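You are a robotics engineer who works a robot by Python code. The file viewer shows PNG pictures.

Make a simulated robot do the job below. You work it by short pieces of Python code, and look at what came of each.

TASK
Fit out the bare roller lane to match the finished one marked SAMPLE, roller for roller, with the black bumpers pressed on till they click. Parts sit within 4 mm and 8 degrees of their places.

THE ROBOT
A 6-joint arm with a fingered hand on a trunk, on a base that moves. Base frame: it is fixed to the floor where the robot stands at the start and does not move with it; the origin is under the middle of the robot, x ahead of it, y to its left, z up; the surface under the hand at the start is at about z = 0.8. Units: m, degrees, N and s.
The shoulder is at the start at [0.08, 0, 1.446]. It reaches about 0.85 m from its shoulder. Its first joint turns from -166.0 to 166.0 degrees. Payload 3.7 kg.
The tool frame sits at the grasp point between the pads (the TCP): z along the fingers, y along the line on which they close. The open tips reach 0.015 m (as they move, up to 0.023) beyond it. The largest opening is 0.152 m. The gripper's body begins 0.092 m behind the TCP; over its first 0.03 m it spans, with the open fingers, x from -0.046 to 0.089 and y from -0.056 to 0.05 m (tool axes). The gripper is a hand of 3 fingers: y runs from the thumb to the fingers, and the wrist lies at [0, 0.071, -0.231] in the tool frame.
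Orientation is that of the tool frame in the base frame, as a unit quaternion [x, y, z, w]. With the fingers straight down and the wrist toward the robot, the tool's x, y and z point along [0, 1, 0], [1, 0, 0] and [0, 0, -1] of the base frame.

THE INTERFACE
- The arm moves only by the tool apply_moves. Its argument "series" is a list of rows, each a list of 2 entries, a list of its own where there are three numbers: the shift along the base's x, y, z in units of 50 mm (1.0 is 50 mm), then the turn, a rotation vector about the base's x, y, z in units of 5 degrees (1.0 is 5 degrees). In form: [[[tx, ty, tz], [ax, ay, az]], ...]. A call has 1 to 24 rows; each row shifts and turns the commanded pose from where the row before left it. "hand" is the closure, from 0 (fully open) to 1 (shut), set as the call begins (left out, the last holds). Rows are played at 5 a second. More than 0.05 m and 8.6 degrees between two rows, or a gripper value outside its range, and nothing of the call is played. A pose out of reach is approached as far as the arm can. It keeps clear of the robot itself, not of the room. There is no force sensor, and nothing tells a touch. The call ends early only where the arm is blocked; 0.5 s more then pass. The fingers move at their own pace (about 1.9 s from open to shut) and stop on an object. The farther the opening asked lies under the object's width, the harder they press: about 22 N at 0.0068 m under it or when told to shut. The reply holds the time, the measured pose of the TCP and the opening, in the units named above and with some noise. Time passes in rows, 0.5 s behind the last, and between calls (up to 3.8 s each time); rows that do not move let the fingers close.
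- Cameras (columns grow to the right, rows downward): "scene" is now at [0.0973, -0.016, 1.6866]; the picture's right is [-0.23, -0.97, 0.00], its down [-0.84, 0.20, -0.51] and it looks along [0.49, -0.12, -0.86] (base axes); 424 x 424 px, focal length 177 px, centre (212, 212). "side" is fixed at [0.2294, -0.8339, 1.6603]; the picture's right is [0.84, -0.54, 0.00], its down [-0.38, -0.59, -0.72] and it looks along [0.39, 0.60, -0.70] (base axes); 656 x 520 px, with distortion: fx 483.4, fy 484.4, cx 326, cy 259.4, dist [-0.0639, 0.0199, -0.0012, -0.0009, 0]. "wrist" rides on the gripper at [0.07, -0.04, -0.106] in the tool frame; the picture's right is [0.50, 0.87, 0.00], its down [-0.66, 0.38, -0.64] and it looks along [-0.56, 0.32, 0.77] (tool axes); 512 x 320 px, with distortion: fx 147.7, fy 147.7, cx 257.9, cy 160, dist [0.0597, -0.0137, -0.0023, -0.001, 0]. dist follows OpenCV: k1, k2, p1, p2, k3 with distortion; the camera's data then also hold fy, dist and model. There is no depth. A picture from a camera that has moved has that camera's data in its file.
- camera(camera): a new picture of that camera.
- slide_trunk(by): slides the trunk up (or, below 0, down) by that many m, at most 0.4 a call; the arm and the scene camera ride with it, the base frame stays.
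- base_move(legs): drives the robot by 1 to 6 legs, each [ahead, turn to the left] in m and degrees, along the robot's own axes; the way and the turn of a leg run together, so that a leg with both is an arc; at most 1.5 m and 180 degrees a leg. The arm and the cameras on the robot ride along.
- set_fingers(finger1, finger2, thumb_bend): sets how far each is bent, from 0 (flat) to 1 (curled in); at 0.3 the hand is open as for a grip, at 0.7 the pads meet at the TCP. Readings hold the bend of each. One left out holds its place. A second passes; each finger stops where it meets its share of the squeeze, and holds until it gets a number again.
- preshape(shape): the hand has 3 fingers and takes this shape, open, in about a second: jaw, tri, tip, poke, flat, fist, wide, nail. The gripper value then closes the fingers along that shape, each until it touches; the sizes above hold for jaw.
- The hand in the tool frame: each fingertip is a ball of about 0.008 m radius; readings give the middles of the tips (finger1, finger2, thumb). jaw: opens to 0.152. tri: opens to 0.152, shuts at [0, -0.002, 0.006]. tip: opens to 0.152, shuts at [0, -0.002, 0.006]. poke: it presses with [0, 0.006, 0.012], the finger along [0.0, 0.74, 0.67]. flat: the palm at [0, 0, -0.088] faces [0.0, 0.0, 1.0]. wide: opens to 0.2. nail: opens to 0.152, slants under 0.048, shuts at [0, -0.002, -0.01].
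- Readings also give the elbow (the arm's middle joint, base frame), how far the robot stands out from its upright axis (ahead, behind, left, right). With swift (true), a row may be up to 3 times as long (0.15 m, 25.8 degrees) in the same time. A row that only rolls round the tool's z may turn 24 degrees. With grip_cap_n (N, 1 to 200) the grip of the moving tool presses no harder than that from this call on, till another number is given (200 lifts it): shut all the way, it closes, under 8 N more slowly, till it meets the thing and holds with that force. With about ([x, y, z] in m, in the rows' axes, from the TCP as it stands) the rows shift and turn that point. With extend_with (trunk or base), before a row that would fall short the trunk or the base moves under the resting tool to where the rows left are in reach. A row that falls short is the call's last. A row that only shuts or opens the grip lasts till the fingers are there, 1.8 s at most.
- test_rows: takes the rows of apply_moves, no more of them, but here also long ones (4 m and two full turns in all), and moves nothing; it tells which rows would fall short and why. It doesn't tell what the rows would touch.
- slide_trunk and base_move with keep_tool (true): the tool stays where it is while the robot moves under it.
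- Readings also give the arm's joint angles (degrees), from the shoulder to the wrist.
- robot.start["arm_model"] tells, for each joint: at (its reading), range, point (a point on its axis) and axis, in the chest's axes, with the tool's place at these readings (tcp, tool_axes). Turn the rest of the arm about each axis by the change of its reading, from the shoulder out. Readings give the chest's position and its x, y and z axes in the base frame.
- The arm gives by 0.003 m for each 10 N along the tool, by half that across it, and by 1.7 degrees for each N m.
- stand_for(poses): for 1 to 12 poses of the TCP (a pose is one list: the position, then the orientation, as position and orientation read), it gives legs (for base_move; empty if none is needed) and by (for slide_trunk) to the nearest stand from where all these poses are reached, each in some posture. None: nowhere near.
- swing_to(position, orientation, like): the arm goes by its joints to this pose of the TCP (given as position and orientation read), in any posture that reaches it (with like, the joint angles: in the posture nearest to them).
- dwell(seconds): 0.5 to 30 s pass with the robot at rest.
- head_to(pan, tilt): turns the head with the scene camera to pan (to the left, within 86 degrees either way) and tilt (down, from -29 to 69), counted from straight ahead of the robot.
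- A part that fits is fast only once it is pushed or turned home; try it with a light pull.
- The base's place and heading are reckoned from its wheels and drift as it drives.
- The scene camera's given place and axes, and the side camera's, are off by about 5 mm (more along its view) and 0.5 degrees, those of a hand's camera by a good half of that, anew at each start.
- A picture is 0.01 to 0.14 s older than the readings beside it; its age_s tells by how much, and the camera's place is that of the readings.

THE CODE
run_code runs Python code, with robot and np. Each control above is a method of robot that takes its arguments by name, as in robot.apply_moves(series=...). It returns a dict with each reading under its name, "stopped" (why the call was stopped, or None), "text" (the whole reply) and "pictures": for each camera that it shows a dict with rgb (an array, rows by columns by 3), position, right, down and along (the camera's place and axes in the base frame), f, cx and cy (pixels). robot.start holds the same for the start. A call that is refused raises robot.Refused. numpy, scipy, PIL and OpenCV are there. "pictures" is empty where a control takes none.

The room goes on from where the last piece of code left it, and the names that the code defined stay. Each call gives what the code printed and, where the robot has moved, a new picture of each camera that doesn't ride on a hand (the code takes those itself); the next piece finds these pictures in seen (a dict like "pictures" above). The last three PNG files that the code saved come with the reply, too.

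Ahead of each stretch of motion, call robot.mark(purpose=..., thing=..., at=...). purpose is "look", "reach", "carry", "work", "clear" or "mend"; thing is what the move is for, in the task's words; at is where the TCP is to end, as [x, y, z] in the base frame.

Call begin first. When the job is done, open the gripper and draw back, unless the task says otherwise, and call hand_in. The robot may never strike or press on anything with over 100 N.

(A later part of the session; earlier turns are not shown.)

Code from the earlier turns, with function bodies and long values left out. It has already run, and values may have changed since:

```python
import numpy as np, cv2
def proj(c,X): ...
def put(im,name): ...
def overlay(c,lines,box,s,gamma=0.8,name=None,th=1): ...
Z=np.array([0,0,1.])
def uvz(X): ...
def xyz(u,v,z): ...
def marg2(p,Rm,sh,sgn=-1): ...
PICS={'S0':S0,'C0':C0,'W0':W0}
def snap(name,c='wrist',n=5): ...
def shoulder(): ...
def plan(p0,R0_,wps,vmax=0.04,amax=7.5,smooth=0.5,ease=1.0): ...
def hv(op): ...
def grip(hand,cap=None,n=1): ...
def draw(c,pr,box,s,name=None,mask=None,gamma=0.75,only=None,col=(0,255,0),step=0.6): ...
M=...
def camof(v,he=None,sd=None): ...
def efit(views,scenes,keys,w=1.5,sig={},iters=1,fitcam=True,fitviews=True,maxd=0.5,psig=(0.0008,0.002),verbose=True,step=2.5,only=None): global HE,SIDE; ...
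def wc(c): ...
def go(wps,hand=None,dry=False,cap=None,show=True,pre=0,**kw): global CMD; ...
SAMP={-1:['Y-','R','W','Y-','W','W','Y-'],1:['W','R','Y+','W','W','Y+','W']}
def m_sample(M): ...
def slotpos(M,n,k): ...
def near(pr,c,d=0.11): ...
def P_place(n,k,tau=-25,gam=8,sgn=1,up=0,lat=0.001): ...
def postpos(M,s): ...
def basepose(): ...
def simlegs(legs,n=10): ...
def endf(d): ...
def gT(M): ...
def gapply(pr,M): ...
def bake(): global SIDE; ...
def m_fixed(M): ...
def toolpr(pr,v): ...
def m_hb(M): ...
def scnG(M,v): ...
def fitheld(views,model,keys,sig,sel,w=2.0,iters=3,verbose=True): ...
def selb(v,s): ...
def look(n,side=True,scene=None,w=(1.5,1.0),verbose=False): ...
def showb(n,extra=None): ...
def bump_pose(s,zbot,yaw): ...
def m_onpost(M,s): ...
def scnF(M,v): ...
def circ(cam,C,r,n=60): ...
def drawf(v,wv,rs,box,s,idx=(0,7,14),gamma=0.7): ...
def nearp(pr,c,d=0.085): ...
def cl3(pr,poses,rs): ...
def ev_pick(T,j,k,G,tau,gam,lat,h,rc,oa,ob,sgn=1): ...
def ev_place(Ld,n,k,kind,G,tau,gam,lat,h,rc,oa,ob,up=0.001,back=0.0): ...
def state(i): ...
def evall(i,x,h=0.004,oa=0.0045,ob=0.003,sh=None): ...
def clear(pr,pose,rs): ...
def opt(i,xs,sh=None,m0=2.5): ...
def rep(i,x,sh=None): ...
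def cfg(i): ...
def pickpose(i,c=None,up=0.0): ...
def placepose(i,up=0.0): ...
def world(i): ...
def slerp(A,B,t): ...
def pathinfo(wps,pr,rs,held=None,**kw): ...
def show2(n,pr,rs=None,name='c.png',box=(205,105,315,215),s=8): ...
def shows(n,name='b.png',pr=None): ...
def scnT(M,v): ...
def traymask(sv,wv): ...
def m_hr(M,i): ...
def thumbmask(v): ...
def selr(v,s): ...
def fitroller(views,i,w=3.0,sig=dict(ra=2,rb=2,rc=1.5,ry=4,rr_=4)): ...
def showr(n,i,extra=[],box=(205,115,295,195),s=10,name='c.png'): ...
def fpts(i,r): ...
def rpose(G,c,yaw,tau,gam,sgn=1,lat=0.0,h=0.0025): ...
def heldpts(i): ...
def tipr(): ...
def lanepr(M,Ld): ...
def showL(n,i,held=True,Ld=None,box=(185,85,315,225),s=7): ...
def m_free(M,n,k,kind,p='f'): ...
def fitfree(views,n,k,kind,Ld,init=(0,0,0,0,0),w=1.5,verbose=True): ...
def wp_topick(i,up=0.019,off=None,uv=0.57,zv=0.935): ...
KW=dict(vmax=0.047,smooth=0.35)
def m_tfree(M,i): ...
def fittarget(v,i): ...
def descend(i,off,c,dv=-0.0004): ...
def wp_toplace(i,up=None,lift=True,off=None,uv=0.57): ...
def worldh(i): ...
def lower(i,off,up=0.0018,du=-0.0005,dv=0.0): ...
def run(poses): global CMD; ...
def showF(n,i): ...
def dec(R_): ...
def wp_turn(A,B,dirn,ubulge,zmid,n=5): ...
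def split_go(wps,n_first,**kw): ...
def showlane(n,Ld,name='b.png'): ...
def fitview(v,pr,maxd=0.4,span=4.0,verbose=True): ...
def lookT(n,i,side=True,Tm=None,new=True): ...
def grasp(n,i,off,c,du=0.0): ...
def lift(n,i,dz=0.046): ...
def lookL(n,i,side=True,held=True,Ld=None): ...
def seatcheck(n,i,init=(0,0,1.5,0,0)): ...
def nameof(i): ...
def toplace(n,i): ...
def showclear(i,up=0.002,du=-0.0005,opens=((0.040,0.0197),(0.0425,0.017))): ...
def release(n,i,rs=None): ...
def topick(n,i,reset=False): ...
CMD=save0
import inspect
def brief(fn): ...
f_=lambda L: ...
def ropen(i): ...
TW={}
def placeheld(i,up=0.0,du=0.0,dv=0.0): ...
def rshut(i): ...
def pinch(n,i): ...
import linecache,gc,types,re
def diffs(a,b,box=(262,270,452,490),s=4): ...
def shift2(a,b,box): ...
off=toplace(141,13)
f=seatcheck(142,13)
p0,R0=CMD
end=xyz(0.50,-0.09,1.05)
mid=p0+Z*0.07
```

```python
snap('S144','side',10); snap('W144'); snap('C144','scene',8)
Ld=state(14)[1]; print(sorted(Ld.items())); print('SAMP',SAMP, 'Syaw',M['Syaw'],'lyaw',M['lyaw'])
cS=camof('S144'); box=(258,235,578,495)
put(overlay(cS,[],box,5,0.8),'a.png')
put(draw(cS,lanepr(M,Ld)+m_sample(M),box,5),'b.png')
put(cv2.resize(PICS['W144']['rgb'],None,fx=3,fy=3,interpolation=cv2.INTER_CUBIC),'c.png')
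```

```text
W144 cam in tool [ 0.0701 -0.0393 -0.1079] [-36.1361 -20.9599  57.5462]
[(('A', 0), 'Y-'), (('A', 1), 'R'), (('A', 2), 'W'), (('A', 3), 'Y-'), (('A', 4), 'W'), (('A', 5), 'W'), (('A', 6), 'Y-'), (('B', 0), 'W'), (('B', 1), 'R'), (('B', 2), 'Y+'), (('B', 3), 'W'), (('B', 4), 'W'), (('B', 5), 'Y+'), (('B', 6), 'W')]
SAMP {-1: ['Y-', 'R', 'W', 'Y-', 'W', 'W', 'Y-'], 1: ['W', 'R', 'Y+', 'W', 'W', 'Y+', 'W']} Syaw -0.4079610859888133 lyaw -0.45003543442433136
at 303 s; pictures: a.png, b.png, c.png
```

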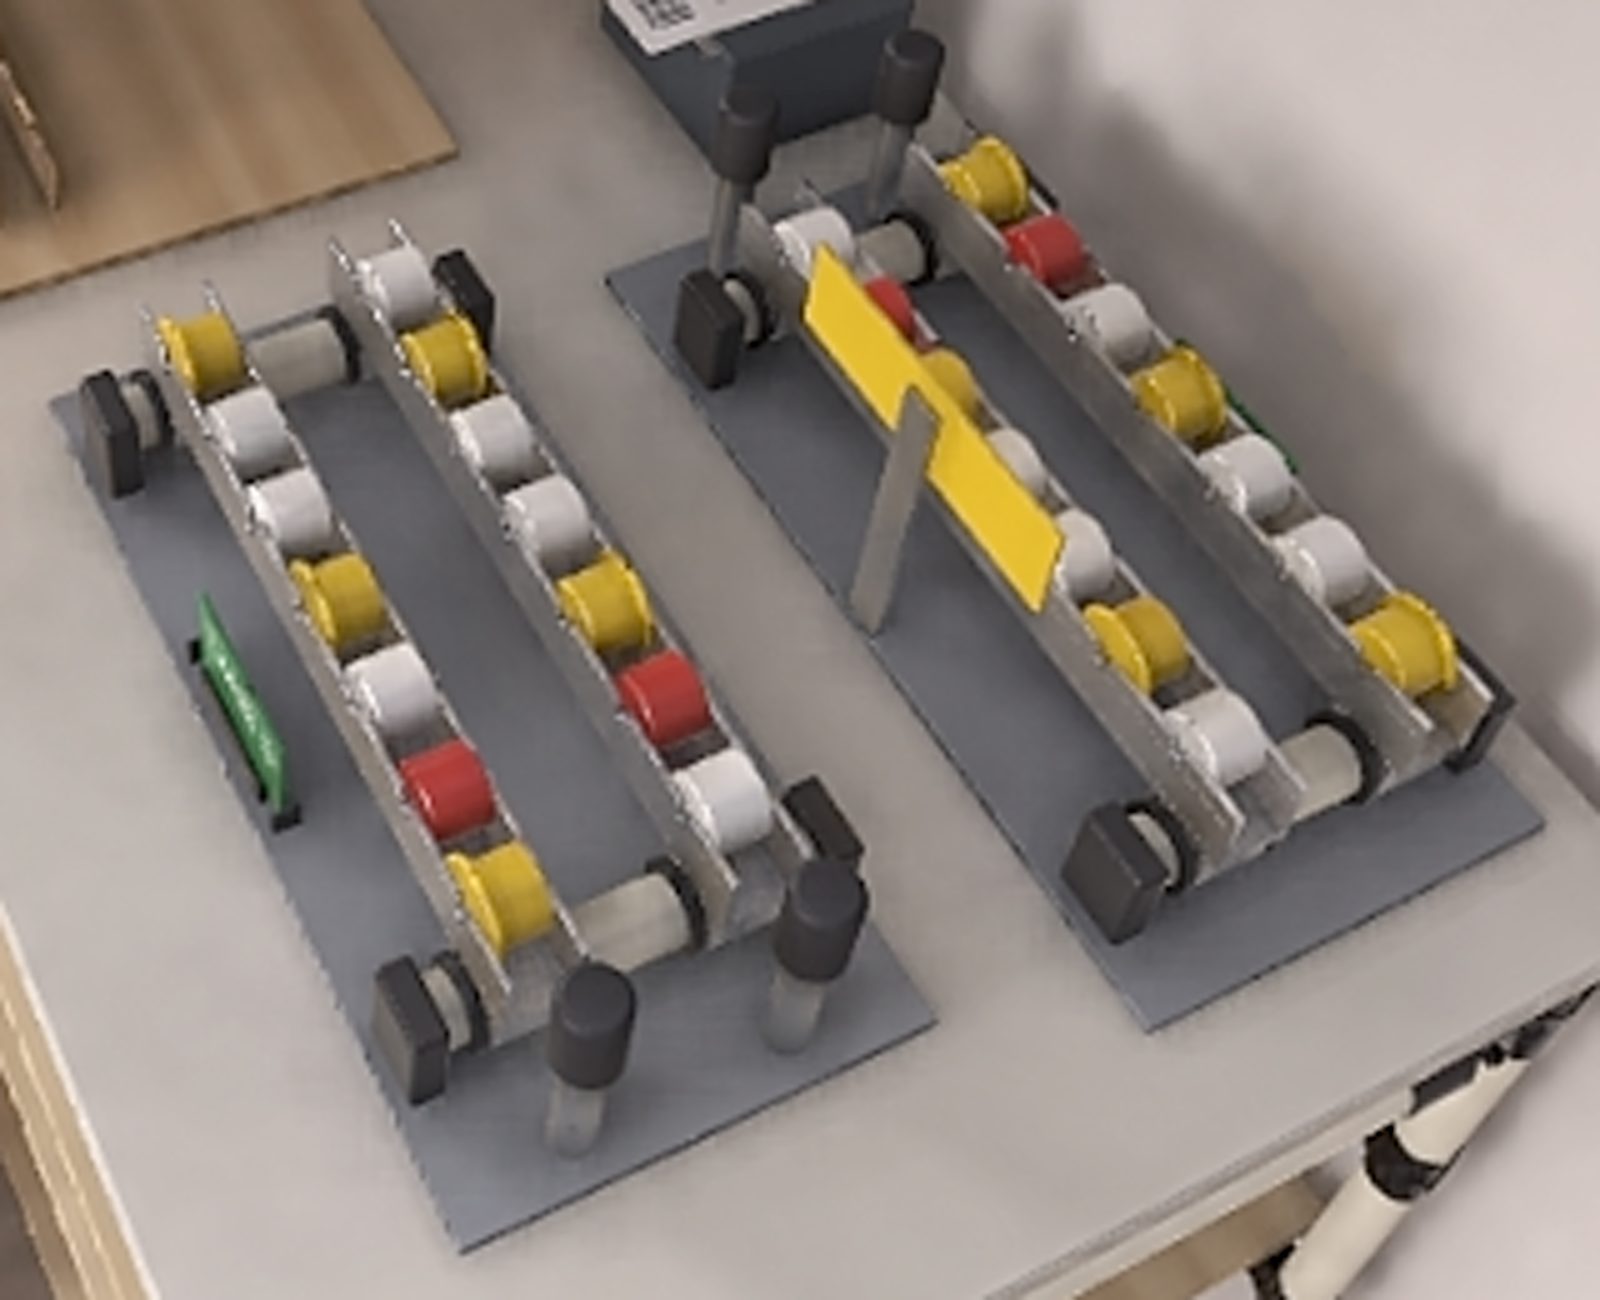

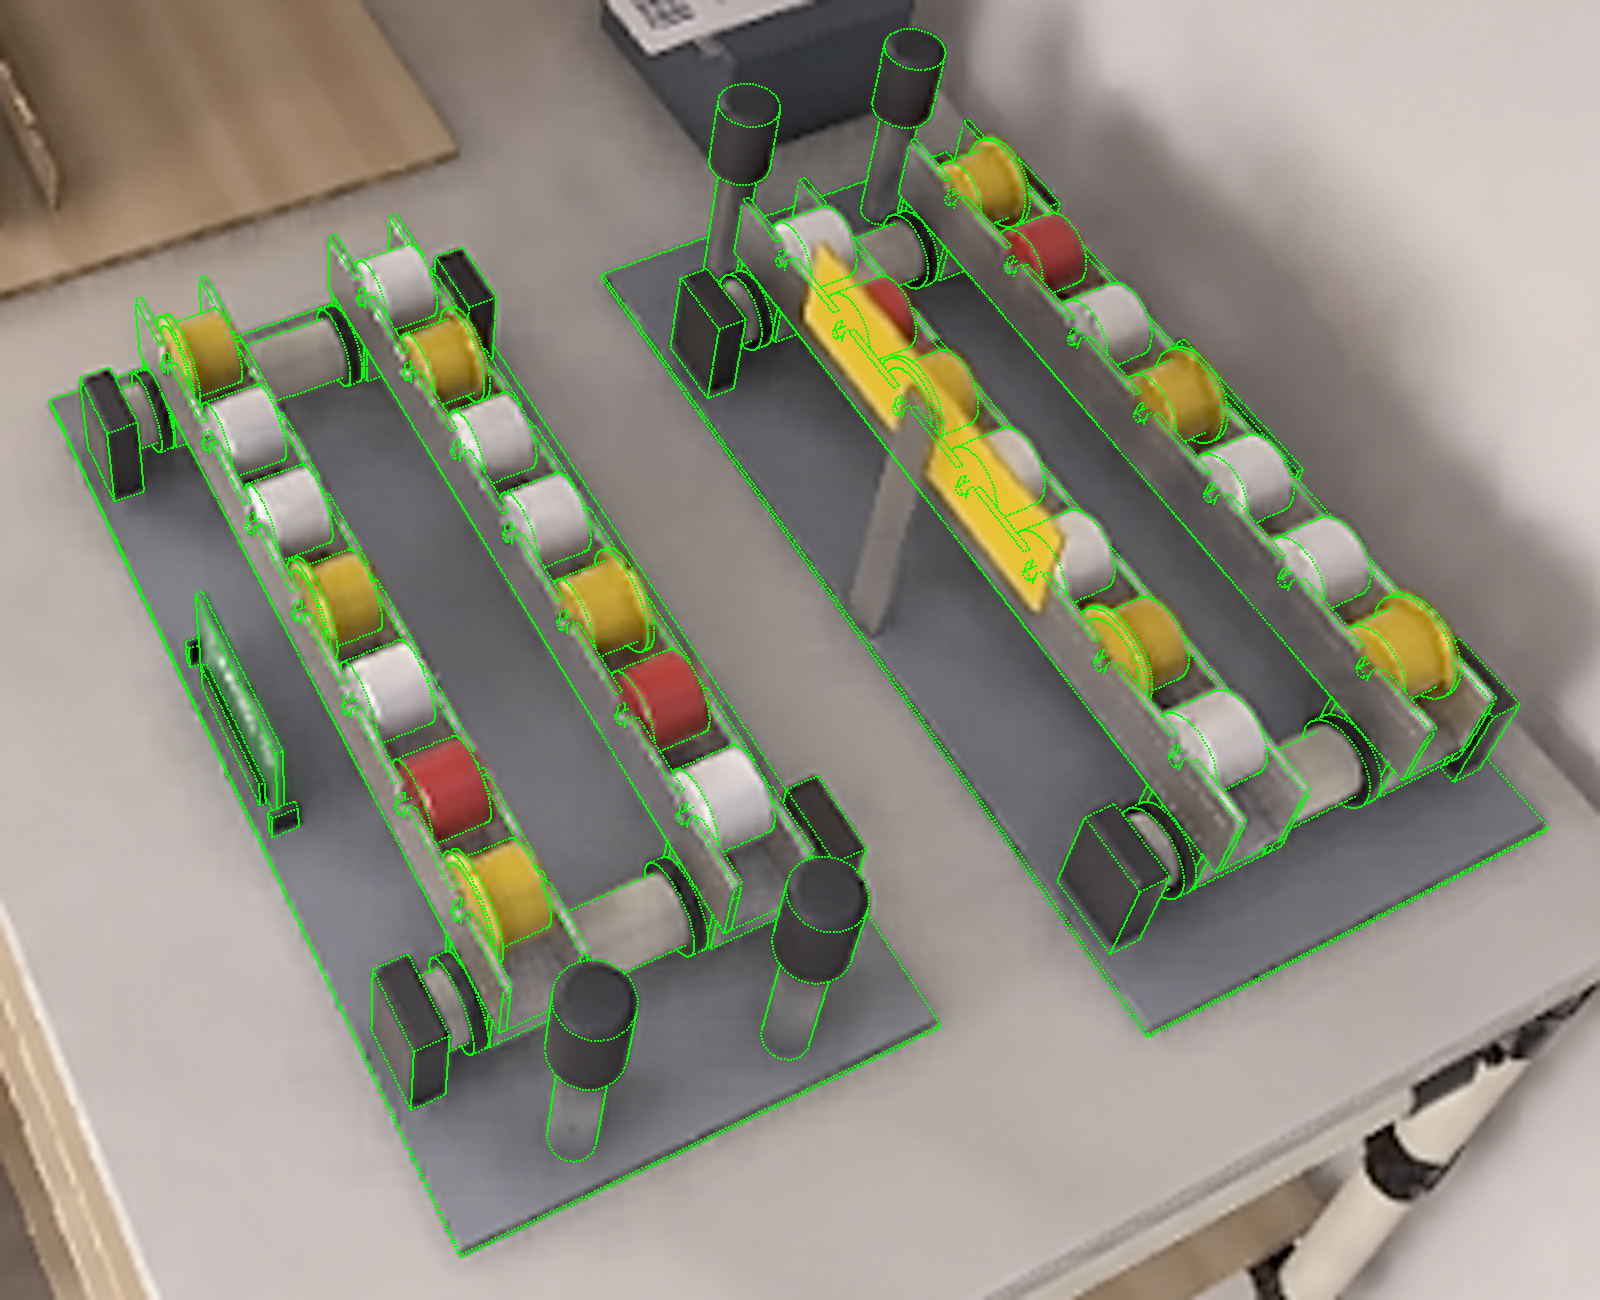

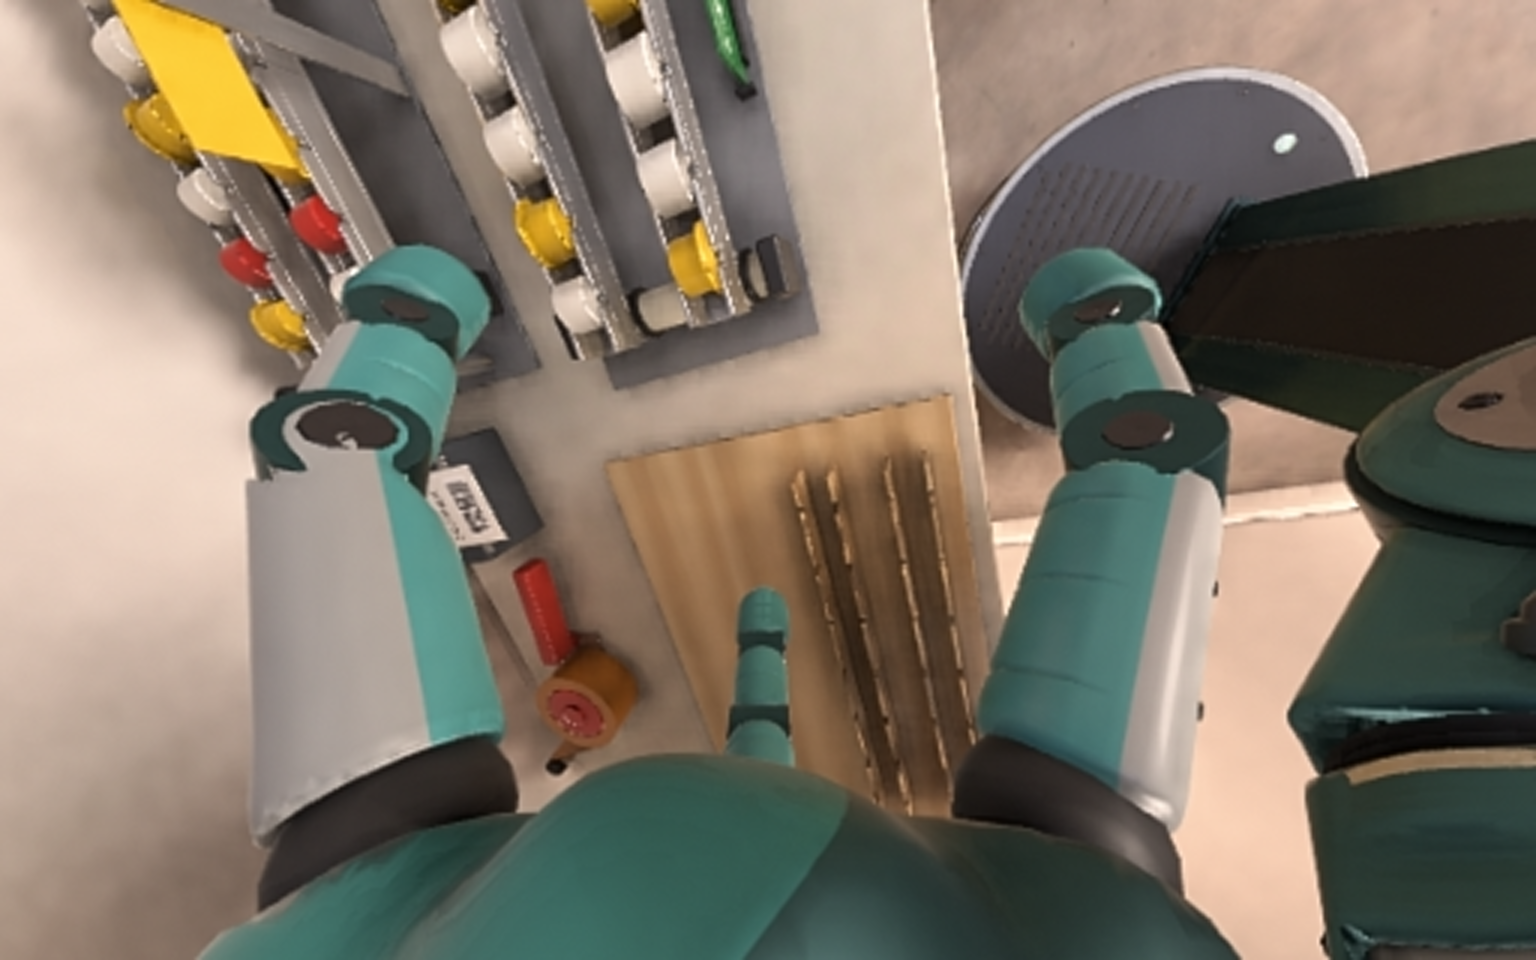

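```python
for key in sorted(Ld):
    try:
        f=fitfree(['S144'],key,Ld[key],None,Ld,verbose=False) if False else None
    except Exception as e: print(e)
brief(seatcheck); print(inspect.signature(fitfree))
print({k:round(float(M[k]),2) for k in M if k.startswith(('Sb','Sr','Sa','bt','b1','b-','lz','lu','lv','pu','pv','La','Lb','hu')) or 'bump' in k or k.startswith('b')})
for p in lanepr(M,Ld)+m_sample(M):
    if p[4] in('bump1','bump-1','Sbump','label','Slab'): print(p[4],(uvz(p[1])*1e3).round(1))
A=robot.start['pictures']['side']['rgb']; B=PICS['S144']['rgb']
put(cv2.resize(np.hstack([A[130:500,150:610],np.clip(B[130:500,150:610],0,255).astype(np.uint8)]),None,fx=1.8,fy=1.8,interpolation=cv2.INTER_CUBIC),'a.png')
```

```text
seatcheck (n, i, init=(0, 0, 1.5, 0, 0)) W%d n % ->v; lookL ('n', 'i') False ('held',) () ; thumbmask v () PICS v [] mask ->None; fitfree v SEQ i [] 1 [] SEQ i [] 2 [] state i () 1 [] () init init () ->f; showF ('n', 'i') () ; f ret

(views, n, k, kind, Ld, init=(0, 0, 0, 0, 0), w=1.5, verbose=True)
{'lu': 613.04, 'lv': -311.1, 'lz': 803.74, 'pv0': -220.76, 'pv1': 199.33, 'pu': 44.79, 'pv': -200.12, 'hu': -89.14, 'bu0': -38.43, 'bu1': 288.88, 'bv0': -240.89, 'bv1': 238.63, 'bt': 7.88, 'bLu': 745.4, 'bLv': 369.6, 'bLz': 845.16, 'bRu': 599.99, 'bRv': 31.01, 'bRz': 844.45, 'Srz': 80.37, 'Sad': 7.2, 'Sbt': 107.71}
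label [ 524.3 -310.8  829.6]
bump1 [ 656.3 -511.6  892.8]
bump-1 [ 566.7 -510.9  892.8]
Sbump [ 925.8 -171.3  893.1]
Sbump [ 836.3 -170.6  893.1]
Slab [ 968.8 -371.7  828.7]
at 303 s; pictures: a.png
```

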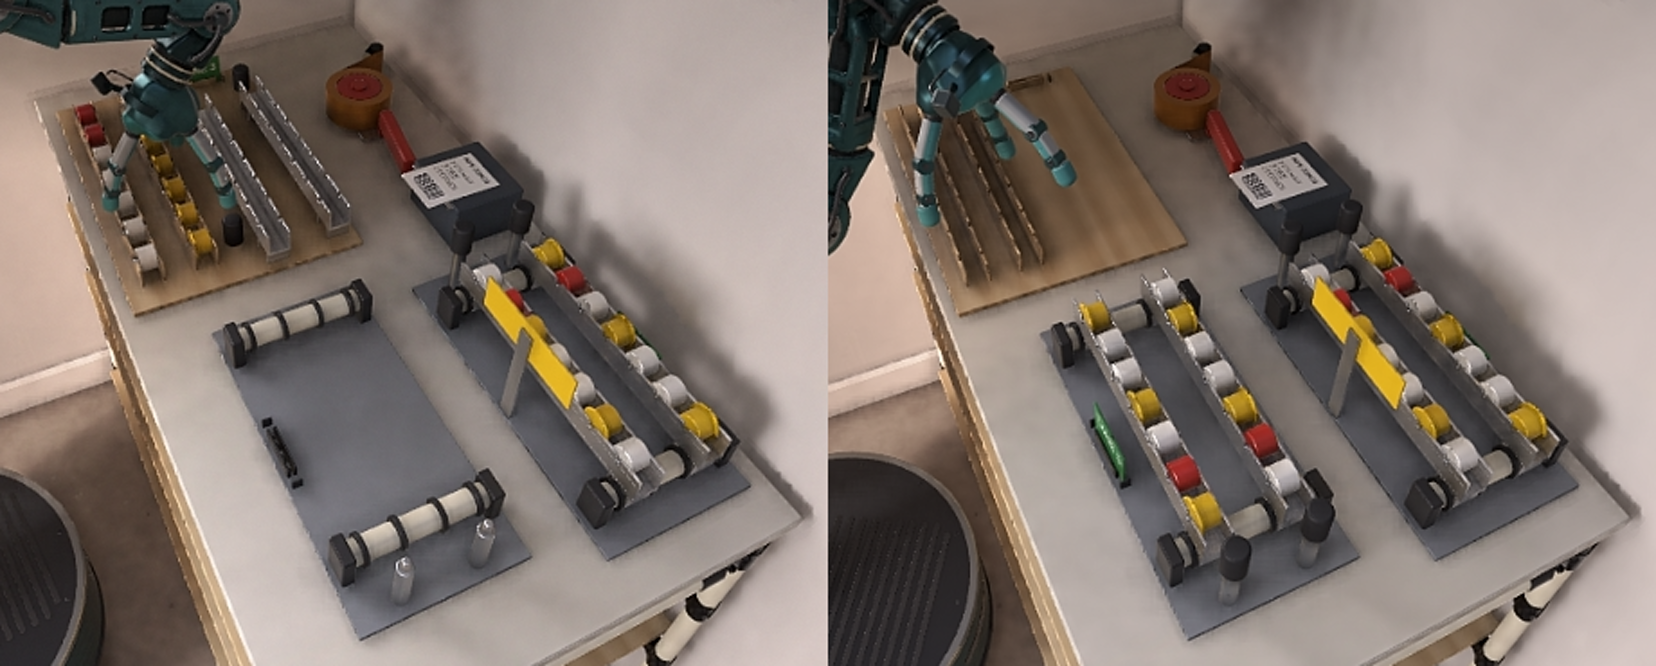

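```python
for (n_,k_) in sorted(Ld):
    f=fitfree(['S144'],n_,k_,Ld[(n_,k_)],Ld,verbose=False); print(n_,k_,Ld[(n_,k_)],'du dv dz',f[:3].round(1),'|d| %.1f'%np.linalg.norm(f[:3]),'yaw roll',f[3:].round(1))
base=lanepr(M,Ld)+m_sample(M)
idx=[j for j,p in enumerate(base) if p[4] in('bump1','bump-1','Sbump')]
for j in idx:
    M['tz']=0.0; nm=base[j][4]
    def sc(MM,v=None,j=j):
        L=list(base); p=L[j]; L[j]=(p[0],p[1]+Z*MM['tz']*1e-3)+tuple(p[2:4])+('XX',)+tuple(p[5:]); return L
    try:
        efit(['S144'],sc,['tz'],w=1.5,fitcam=False,fitviews=False,iters=3,only=lambda s:s=='XX',step=0.8,verbose=False); print(nm,'height offset %.1f mm'%M['tz'], 'centre z %.1f'%(base[j][1][2]*1e3+M['tz']))
    except Exception as e: print(nm,repr(e))
```

```text
A 0 Y- du dv dz [ 0.4 -1.4 -0.8] |d| 1.7 yaw roll [-2.2  0.1]
A 1 R du dv dz [ 0.9 -1.5 -0.5] |d| 1.8 yaw roll [-0.4 -2.9]
A 2 W du dv dz [ 1.8 -1.7 -0.5] |d| 2.5 yaw roll [-2.3 -2.8]
A 3 Y- du dv dz [ 0.3 -1.8 -0.9] |d| 2.0 yaw roll [-3.2  2.1]
A 4 W du dv dz [ 0.5 -1.4 -0.8] |d| 1.7 yaw roll [-3.1  0.6]
A 5 W du dv dz [ 1.  -1.6 -0.7] |d| 2.0 yaw roll [-3.2 -3. ]
A 6 Y- du dv dz [ 1.2 -2.1 -1.3] |d| 2.7 yaw roll [0.2 2. ]
B 0 W du dv dz [-1.2 -0.4 -1.1] |d| 1.7 yaw roll [1.1 3.9]
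B 1 R du dv dz [ 0.8 -0.7  0. ] |d| 1.0 yaw roll [ 0.  -6.4]
B 2 Y+ du dv dz [-0.3 -0.5 -0.5] |d| 0.8 yaw roll [-2.8 -2.5]
B 3 W du dv dz [ 0.5 -1.  -0.4] |d| 1.2 yaw roll [-0.2 -1. ]
B 4 W du dv dz [-0.9 -0.6 -1. ] |d| 1.5 yaw roll [0.5 2.6]
B 5 Y+ du dv dz [-0.1 -0.9 -0.8] |d| 1.2 yaw roll [-0.1  2.7]
B 6 W du dv dz [ 0.  -0.3 -0.4] |d| 0.5 yaw roll [1.8 3.1]
bump1 height offset -0.3 mm centre z 892.6
bump-1 height offset -0.8 mm centre z 892.0
Sbump height offset 0.2 mm centre z 893.2
Sbump height offset 0.2 mm centre z 893.2
at 303 s; pictures: none, as the robot has not moved
```

```python
cB=slotpos(M,'B',1)[0]; cand=[]
for k in PICS:
    if re.fullmatch(r'W\d+',k) and 62<=int(k[1:])<=143:
        try: cc=camof(k)
        except Exception: continue
        uv=proj(cc,np.array([cB]))[0]; d=np.linalg.norm(cB-cc['hand'][0])
        if d<0.11 and 20<uv[0]<490 and 20<uv[1]<300: cand.append((k,uv.round(),round(d,3)))
print(cand)
ims=[]
for k,uv,d in cand:
    im=PICS[k]['rgb'].astype(float); x,y=int(uv[0]),int(uv[1]); pch=im[y-12:y+12,x-12:x+12]; red=((pch[...,0]>1.6*pch[...,1])&(pch[...,0]>80)).mean()
    print(k,round(red,2),end='; ')
    if red>0.4: ims.append((k,x,y))
sel=[ims[j] for j in sorted(set(np.linspace(0,len(ims)-1,min(6,len(ims))).astype(int)))]; print(sel)
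T_=[draw(camof(k),lanepr(M,Ld),(x-32,y-32,x+32,y+32),8) for k,x,y in sel]
while len(T_)<6: T_.append(np.zeros_like(T_[0]))
put(np.vstack([np.hstack(T_[:3]),np.hstack(T_[3:6])]),'a.png')
```

```text
[('W62', array([244., 111.]), np.float64(0.059)), ('W63', array([235., 111.]), np.float64(0.042)), ('W64', array([234., 110.]), np.float64(0.043)), ('W69', array([247.,  64.]), np.float64(0.091)), ('W70', array([236.,  54.]), np.float64(0.081)), ('W71', array([236.,  54.]), np.float64(0.082)), ('W106', array([183., 159.]), np.float64(0.107)), ('W107', array([183., 159.]), np.float64(0.107))]
W62 0.96; W63 0.99; W64 0.99; W69 1.0; W70 1.0; W71 1.0; W106 0.0; W107 0.01; [('W62', 244, 111), ('W63', 235, 111), ('W64', 234, 110), ('W69', 247, 64), ('W70', 236, 54), ('W71', 236, 54)]
at 303 s; pictures: a.png
```

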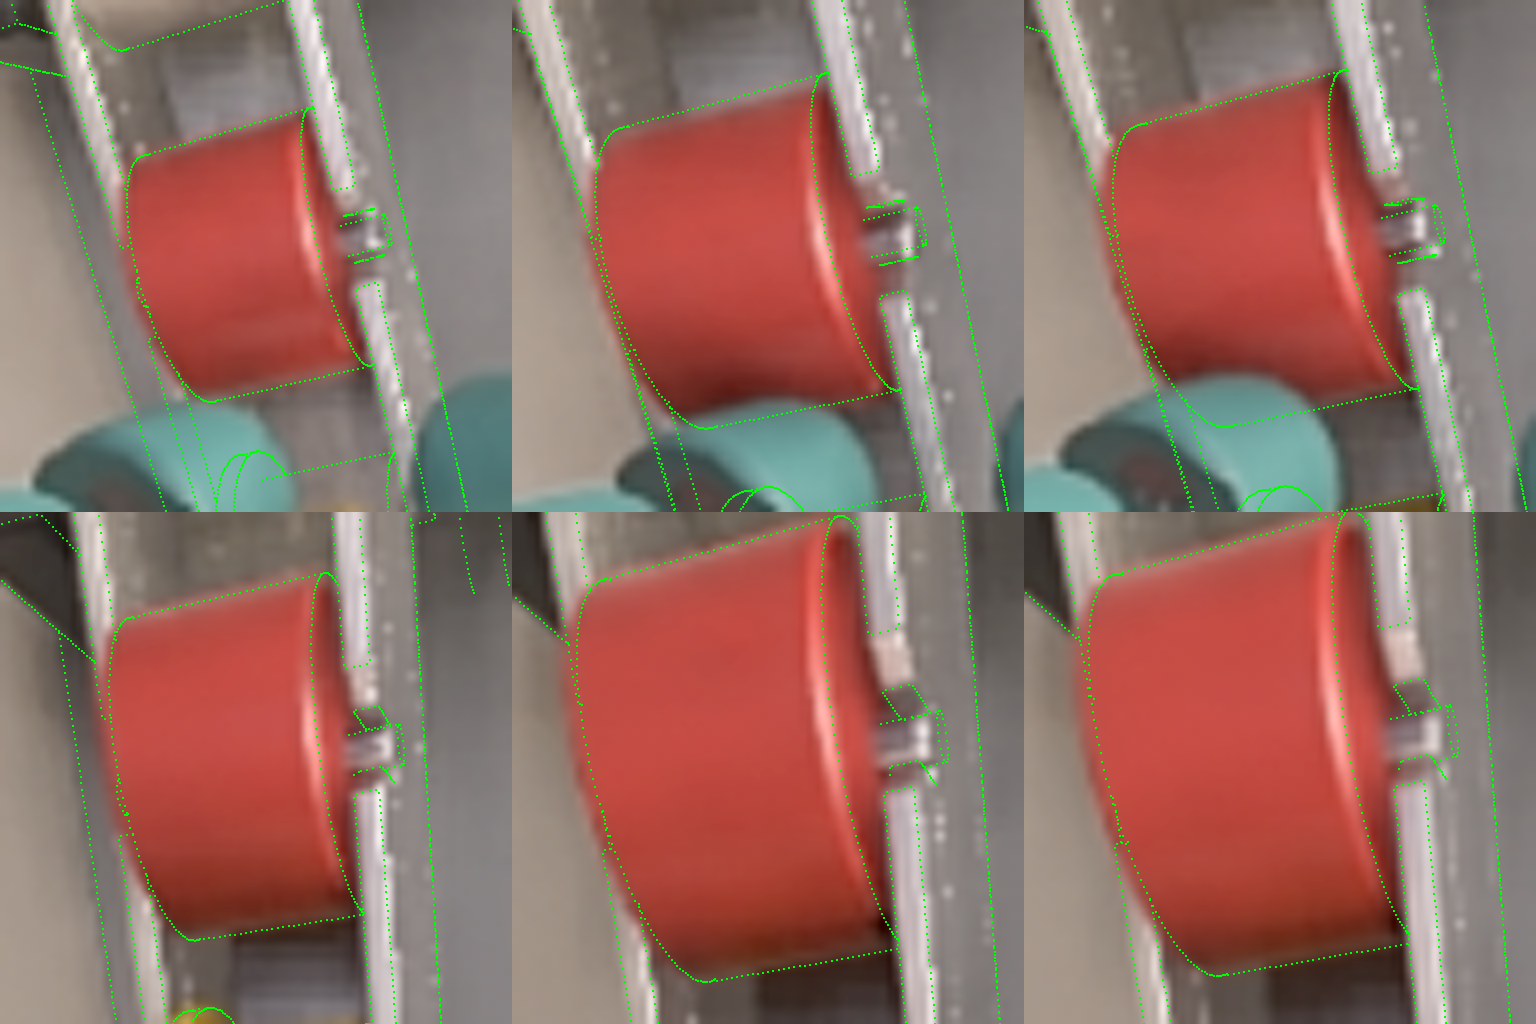

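Request:
hand_in()

```text
Handed in.
```

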